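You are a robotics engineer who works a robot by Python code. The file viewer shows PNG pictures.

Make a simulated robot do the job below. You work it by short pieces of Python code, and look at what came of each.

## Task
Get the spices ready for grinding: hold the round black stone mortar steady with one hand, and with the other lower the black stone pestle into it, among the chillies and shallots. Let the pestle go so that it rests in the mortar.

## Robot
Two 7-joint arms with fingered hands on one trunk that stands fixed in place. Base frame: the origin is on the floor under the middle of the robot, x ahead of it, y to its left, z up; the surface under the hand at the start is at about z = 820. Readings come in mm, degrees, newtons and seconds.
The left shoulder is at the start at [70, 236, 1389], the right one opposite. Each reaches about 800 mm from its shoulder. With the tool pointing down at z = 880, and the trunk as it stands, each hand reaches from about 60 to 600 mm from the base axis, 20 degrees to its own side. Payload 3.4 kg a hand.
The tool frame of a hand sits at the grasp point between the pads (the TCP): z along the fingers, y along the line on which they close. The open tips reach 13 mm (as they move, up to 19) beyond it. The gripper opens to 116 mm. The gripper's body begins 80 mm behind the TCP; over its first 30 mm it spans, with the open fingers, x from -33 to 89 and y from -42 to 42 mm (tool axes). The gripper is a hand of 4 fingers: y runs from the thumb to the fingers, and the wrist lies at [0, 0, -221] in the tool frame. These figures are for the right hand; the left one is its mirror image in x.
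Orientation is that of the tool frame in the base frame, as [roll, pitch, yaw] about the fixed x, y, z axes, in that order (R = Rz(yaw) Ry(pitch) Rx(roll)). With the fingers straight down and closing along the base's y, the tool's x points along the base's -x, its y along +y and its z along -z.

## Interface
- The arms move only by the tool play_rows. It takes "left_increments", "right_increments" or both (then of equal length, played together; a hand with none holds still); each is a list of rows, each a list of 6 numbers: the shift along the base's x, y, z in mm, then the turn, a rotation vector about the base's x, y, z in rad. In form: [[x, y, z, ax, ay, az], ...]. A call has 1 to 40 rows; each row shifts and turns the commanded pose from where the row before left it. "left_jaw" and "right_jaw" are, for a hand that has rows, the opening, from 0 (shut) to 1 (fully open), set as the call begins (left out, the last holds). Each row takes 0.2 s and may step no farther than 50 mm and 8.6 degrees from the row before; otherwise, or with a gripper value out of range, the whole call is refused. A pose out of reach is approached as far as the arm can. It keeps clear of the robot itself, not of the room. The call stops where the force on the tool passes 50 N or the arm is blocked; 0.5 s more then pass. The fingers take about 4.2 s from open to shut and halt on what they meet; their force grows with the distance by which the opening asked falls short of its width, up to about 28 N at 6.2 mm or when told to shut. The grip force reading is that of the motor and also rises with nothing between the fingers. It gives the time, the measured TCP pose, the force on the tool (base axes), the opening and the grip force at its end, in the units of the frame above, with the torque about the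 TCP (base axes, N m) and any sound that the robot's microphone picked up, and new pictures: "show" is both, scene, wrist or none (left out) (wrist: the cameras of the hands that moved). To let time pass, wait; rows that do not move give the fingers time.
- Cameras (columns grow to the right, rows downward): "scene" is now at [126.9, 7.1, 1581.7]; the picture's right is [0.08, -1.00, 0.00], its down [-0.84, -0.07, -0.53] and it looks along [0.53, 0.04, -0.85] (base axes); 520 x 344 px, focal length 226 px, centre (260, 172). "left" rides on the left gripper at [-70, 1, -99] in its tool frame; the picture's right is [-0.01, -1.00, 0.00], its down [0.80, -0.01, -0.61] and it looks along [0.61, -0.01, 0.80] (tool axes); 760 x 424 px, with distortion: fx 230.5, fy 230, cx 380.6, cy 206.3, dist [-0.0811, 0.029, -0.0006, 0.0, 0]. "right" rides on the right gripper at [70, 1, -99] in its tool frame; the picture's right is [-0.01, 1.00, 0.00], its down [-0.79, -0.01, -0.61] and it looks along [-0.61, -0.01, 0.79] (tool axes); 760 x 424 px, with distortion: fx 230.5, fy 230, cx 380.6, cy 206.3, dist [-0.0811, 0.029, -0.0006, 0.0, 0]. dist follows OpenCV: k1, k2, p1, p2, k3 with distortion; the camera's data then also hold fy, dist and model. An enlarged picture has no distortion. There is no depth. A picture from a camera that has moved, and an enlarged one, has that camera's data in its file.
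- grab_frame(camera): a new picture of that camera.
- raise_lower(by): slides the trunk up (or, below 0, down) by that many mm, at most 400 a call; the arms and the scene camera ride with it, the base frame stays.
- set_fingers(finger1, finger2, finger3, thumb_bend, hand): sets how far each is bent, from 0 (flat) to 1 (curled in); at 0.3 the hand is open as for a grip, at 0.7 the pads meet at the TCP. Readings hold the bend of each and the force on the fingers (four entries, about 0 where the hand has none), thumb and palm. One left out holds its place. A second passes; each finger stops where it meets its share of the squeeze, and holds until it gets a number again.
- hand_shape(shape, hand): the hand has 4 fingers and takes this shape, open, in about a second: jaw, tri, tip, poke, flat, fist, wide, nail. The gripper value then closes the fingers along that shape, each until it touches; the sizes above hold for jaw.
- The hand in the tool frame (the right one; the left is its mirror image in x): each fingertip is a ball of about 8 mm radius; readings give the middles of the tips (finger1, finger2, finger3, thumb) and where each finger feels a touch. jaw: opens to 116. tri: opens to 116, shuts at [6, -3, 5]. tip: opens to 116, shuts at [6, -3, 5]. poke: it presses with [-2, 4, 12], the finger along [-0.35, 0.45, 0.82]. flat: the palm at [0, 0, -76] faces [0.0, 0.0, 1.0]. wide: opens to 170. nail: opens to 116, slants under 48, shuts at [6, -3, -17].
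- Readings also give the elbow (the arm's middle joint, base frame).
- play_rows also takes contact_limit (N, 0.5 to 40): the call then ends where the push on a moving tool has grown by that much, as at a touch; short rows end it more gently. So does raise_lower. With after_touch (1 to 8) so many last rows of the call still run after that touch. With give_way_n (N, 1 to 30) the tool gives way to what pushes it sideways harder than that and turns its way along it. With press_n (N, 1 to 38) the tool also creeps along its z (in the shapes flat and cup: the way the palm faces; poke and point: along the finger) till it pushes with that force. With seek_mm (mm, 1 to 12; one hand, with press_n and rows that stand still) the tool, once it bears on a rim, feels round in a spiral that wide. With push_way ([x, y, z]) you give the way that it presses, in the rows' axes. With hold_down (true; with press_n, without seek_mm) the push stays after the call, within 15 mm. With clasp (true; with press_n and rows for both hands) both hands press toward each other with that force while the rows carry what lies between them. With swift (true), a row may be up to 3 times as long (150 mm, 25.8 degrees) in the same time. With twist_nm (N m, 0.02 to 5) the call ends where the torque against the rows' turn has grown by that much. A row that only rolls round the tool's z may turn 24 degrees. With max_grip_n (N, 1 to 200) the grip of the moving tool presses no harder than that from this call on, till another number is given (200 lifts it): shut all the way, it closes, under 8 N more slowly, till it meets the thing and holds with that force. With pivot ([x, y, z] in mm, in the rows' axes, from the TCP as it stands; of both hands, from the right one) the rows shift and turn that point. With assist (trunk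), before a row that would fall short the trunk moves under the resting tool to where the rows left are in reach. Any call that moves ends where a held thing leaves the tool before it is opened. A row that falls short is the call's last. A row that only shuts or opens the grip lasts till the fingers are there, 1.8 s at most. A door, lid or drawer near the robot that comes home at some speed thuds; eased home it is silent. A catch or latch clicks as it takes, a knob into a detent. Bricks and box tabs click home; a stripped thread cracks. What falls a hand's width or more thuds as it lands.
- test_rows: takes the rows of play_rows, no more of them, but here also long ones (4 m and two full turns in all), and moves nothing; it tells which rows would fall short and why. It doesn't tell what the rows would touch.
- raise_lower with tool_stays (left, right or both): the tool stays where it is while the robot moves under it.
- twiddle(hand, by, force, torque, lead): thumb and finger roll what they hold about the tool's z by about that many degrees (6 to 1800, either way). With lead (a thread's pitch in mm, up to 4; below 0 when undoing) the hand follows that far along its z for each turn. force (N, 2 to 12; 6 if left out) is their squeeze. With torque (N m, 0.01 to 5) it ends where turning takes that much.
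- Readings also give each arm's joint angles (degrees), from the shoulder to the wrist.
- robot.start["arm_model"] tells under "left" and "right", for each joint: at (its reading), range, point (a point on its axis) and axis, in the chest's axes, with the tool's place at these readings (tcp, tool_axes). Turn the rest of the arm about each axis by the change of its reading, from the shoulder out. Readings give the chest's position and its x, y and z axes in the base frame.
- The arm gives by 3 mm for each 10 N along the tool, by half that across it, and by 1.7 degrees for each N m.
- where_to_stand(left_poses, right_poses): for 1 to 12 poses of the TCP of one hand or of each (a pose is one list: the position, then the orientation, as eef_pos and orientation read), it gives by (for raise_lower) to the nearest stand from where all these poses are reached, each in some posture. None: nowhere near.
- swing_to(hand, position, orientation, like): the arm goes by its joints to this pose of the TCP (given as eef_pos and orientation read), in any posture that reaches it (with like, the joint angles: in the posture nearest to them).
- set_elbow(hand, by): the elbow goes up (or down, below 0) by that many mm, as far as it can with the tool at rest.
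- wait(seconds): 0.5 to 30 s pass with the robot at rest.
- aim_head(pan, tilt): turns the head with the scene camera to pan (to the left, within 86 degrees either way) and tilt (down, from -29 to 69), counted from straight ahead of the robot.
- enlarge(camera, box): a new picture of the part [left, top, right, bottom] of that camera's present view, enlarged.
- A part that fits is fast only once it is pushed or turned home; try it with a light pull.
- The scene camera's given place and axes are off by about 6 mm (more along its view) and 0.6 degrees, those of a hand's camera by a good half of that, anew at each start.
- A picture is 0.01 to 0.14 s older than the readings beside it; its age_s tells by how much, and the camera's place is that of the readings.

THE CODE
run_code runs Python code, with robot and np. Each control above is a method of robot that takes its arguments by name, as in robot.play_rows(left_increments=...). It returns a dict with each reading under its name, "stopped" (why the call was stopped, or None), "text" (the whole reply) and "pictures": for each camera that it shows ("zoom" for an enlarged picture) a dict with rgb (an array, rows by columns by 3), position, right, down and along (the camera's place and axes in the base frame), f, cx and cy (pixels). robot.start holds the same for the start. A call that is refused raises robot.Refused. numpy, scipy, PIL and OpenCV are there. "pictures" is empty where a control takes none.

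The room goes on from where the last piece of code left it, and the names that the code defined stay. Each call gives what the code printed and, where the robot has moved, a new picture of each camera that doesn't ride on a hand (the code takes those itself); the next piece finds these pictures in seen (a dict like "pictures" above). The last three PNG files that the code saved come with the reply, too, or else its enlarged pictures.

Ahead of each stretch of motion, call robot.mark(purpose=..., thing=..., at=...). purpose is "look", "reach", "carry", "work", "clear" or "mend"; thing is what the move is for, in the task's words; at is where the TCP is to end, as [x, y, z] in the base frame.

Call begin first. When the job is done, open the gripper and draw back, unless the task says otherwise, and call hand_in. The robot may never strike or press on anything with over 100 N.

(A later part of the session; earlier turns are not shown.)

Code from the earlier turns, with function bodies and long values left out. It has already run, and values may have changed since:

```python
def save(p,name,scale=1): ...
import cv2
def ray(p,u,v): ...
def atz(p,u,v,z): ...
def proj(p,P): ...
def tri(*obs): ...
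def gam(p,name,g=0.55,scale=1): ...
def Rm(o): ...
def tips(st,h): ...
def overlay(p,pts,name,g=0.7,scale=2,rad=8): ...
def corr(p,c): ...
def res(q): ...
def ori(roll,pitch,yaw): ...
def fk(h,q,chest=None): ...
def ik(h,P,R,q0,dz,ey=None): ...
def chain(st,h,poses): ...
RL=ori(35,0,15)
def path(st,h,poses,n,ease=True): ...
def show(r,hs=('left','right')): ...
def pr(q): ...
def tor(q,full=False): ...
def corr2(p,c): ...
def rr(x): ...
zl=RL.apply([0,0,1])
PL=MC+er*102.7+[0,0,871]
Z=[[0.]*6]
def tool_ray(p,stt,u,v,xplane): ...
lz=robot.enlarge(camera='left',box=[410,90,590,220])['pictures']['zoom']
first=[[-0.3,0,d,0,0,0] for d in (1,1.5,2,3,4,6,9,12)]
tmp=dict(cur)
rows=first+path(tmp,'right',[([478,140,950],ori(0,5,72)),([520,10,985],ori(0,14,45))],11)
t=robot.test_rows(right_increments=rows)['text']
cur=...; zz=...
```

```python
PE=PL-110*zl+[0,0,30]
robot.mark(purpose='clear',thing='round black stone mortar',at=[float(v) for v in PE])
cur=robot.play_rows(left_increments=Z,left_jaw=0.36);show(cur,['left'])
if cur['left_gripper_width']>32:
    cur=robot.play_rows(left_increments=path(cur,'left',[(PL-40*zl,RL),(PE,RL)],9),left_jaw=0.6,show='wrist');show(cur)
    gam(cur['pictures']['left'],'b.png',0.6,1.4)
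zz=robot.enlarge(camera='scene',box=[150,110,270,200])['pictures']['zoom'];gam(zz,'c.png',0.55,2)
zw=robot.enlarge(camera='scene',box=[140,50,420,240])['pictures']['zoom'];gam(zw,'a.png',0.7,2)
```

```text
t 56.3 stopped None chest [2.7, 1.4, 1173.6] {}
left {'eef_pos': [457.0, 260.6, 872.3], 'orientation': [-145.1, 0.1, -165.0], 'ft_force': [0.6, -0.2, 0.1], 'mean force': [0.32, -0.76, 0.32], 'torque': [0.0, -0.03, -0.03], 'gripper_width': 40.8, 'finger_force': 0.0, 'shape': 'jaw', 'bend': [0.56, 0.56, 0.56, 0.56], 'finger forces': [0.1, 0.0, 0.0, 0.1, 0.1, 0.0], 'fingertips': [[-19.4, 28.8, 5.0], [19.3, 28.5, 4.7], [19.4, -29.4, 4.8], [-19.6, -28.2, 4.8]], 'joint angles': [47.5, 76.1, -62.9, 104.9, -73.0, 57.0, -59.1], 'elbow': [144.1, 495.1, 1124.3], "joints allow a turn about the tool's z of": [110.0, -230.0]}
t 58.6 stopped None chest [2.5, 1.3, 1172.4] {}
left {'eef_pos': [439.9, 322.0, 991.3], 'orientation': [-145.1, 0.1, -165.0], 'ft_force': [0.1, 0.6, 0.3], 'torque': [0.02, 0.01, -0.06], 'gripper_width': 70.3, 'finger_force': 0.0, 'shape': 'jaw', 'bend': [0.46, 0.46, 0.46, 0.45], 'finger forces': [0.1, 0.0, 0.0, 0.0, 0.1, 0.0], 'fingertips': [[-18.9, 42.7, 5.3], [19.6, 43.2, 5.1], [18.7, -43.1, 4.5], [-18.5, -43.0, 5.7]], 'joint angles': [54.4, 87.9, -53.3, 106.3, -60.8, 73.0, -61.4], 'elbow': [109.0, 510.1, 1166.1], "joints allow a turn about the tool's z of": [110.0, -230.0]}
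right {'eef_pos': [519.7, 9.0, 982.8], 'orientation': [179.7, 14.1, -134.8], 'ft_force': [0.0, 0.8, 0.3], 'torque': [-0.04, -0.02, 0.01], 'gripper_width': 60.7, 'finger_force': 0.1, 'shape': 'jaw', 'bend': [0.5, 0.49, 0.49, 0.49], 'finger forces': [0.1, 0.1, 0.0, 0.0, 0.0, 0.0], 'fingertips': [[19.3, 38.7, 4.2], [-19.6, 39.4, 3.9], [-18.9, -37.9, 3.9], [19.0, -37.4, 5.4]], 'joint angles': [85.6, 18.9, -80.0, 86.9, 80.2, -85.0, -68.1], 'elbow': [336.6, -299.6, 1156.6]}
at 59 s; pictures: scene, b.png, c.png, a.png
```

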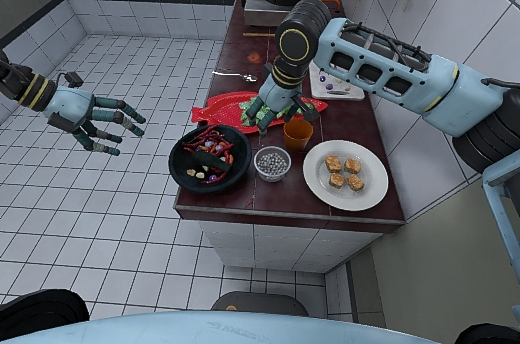

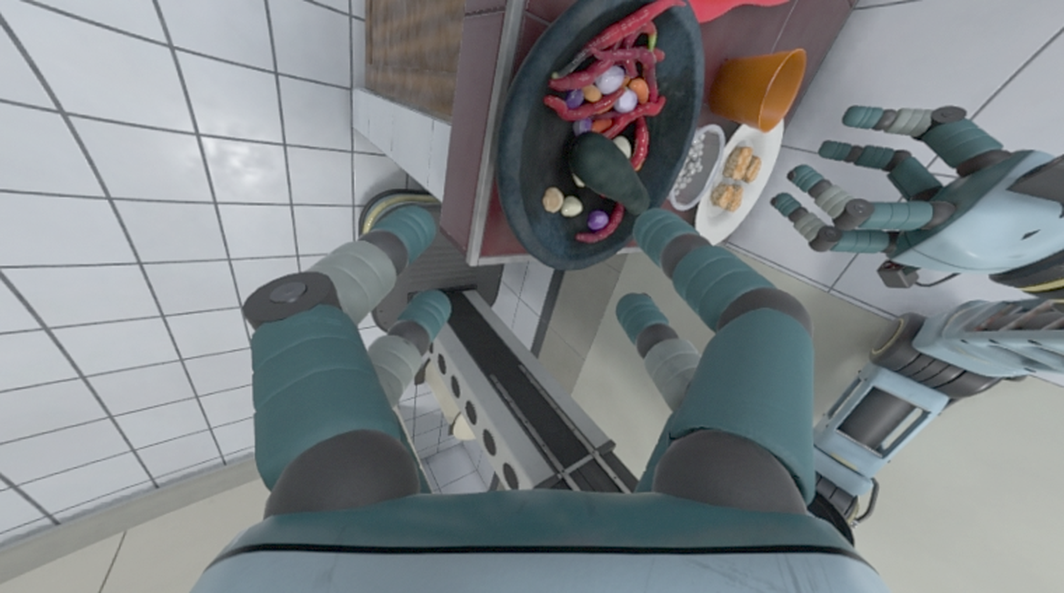

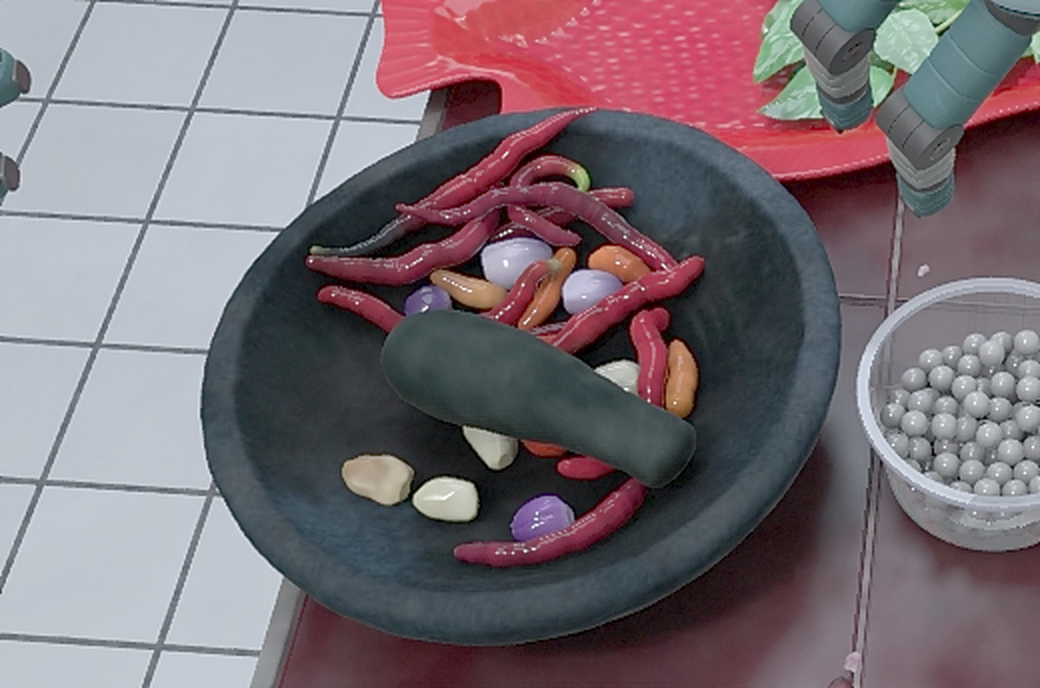

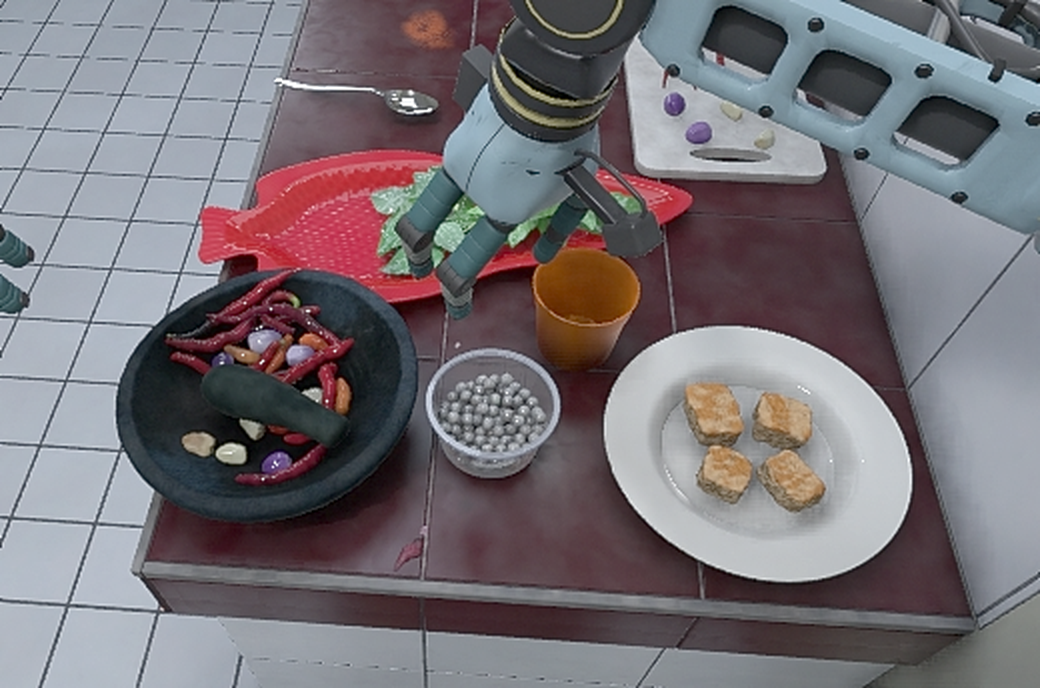

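```python
cur=robot.wait(seconds=1.0)
zz2=robot.enlarge(camera='scene',box=[150,110,270,200])['pictures']['zoom'];gam(zz2,'c.png',0.55,2)
d=np.abs(cv2.GaussianBlur(zz2['rgb'].astype('float32'),(5,5),0)-cv2.GaussianBlur(zz['rgb'].astype('float32'),(5,5),0)).max(2);print(d.mean(),(d>25).sum())
```

```text
0.6769197 0
at 60 s; pictures: scene, c.png
```

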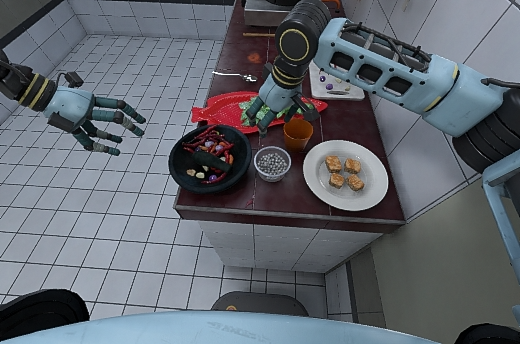

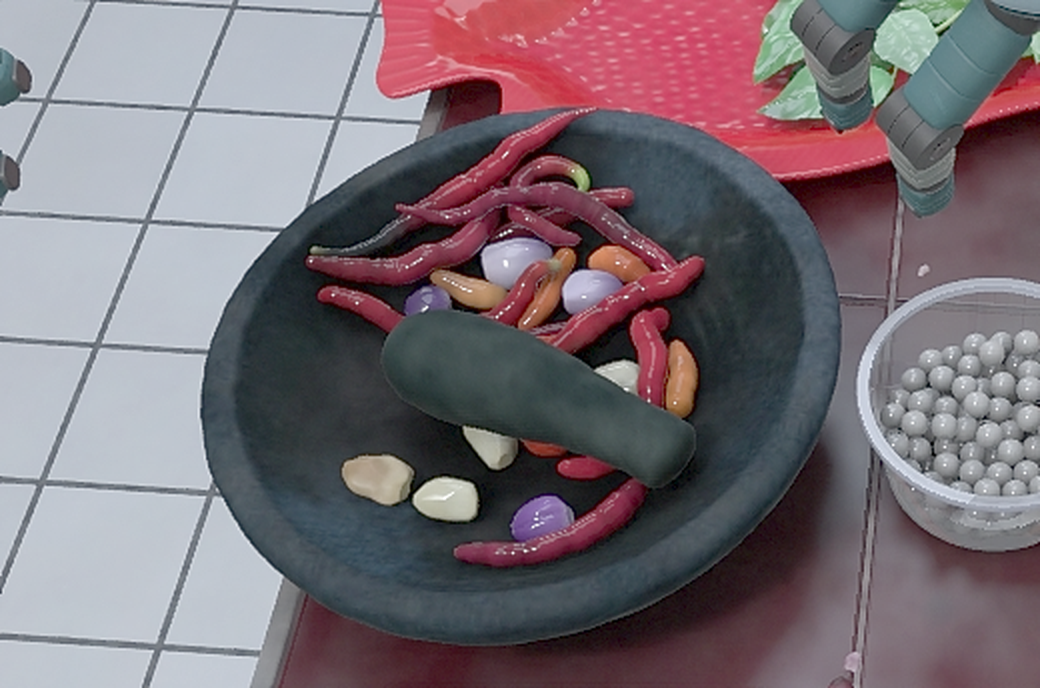

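Request:
hand_in()

```text
Handed in.
```

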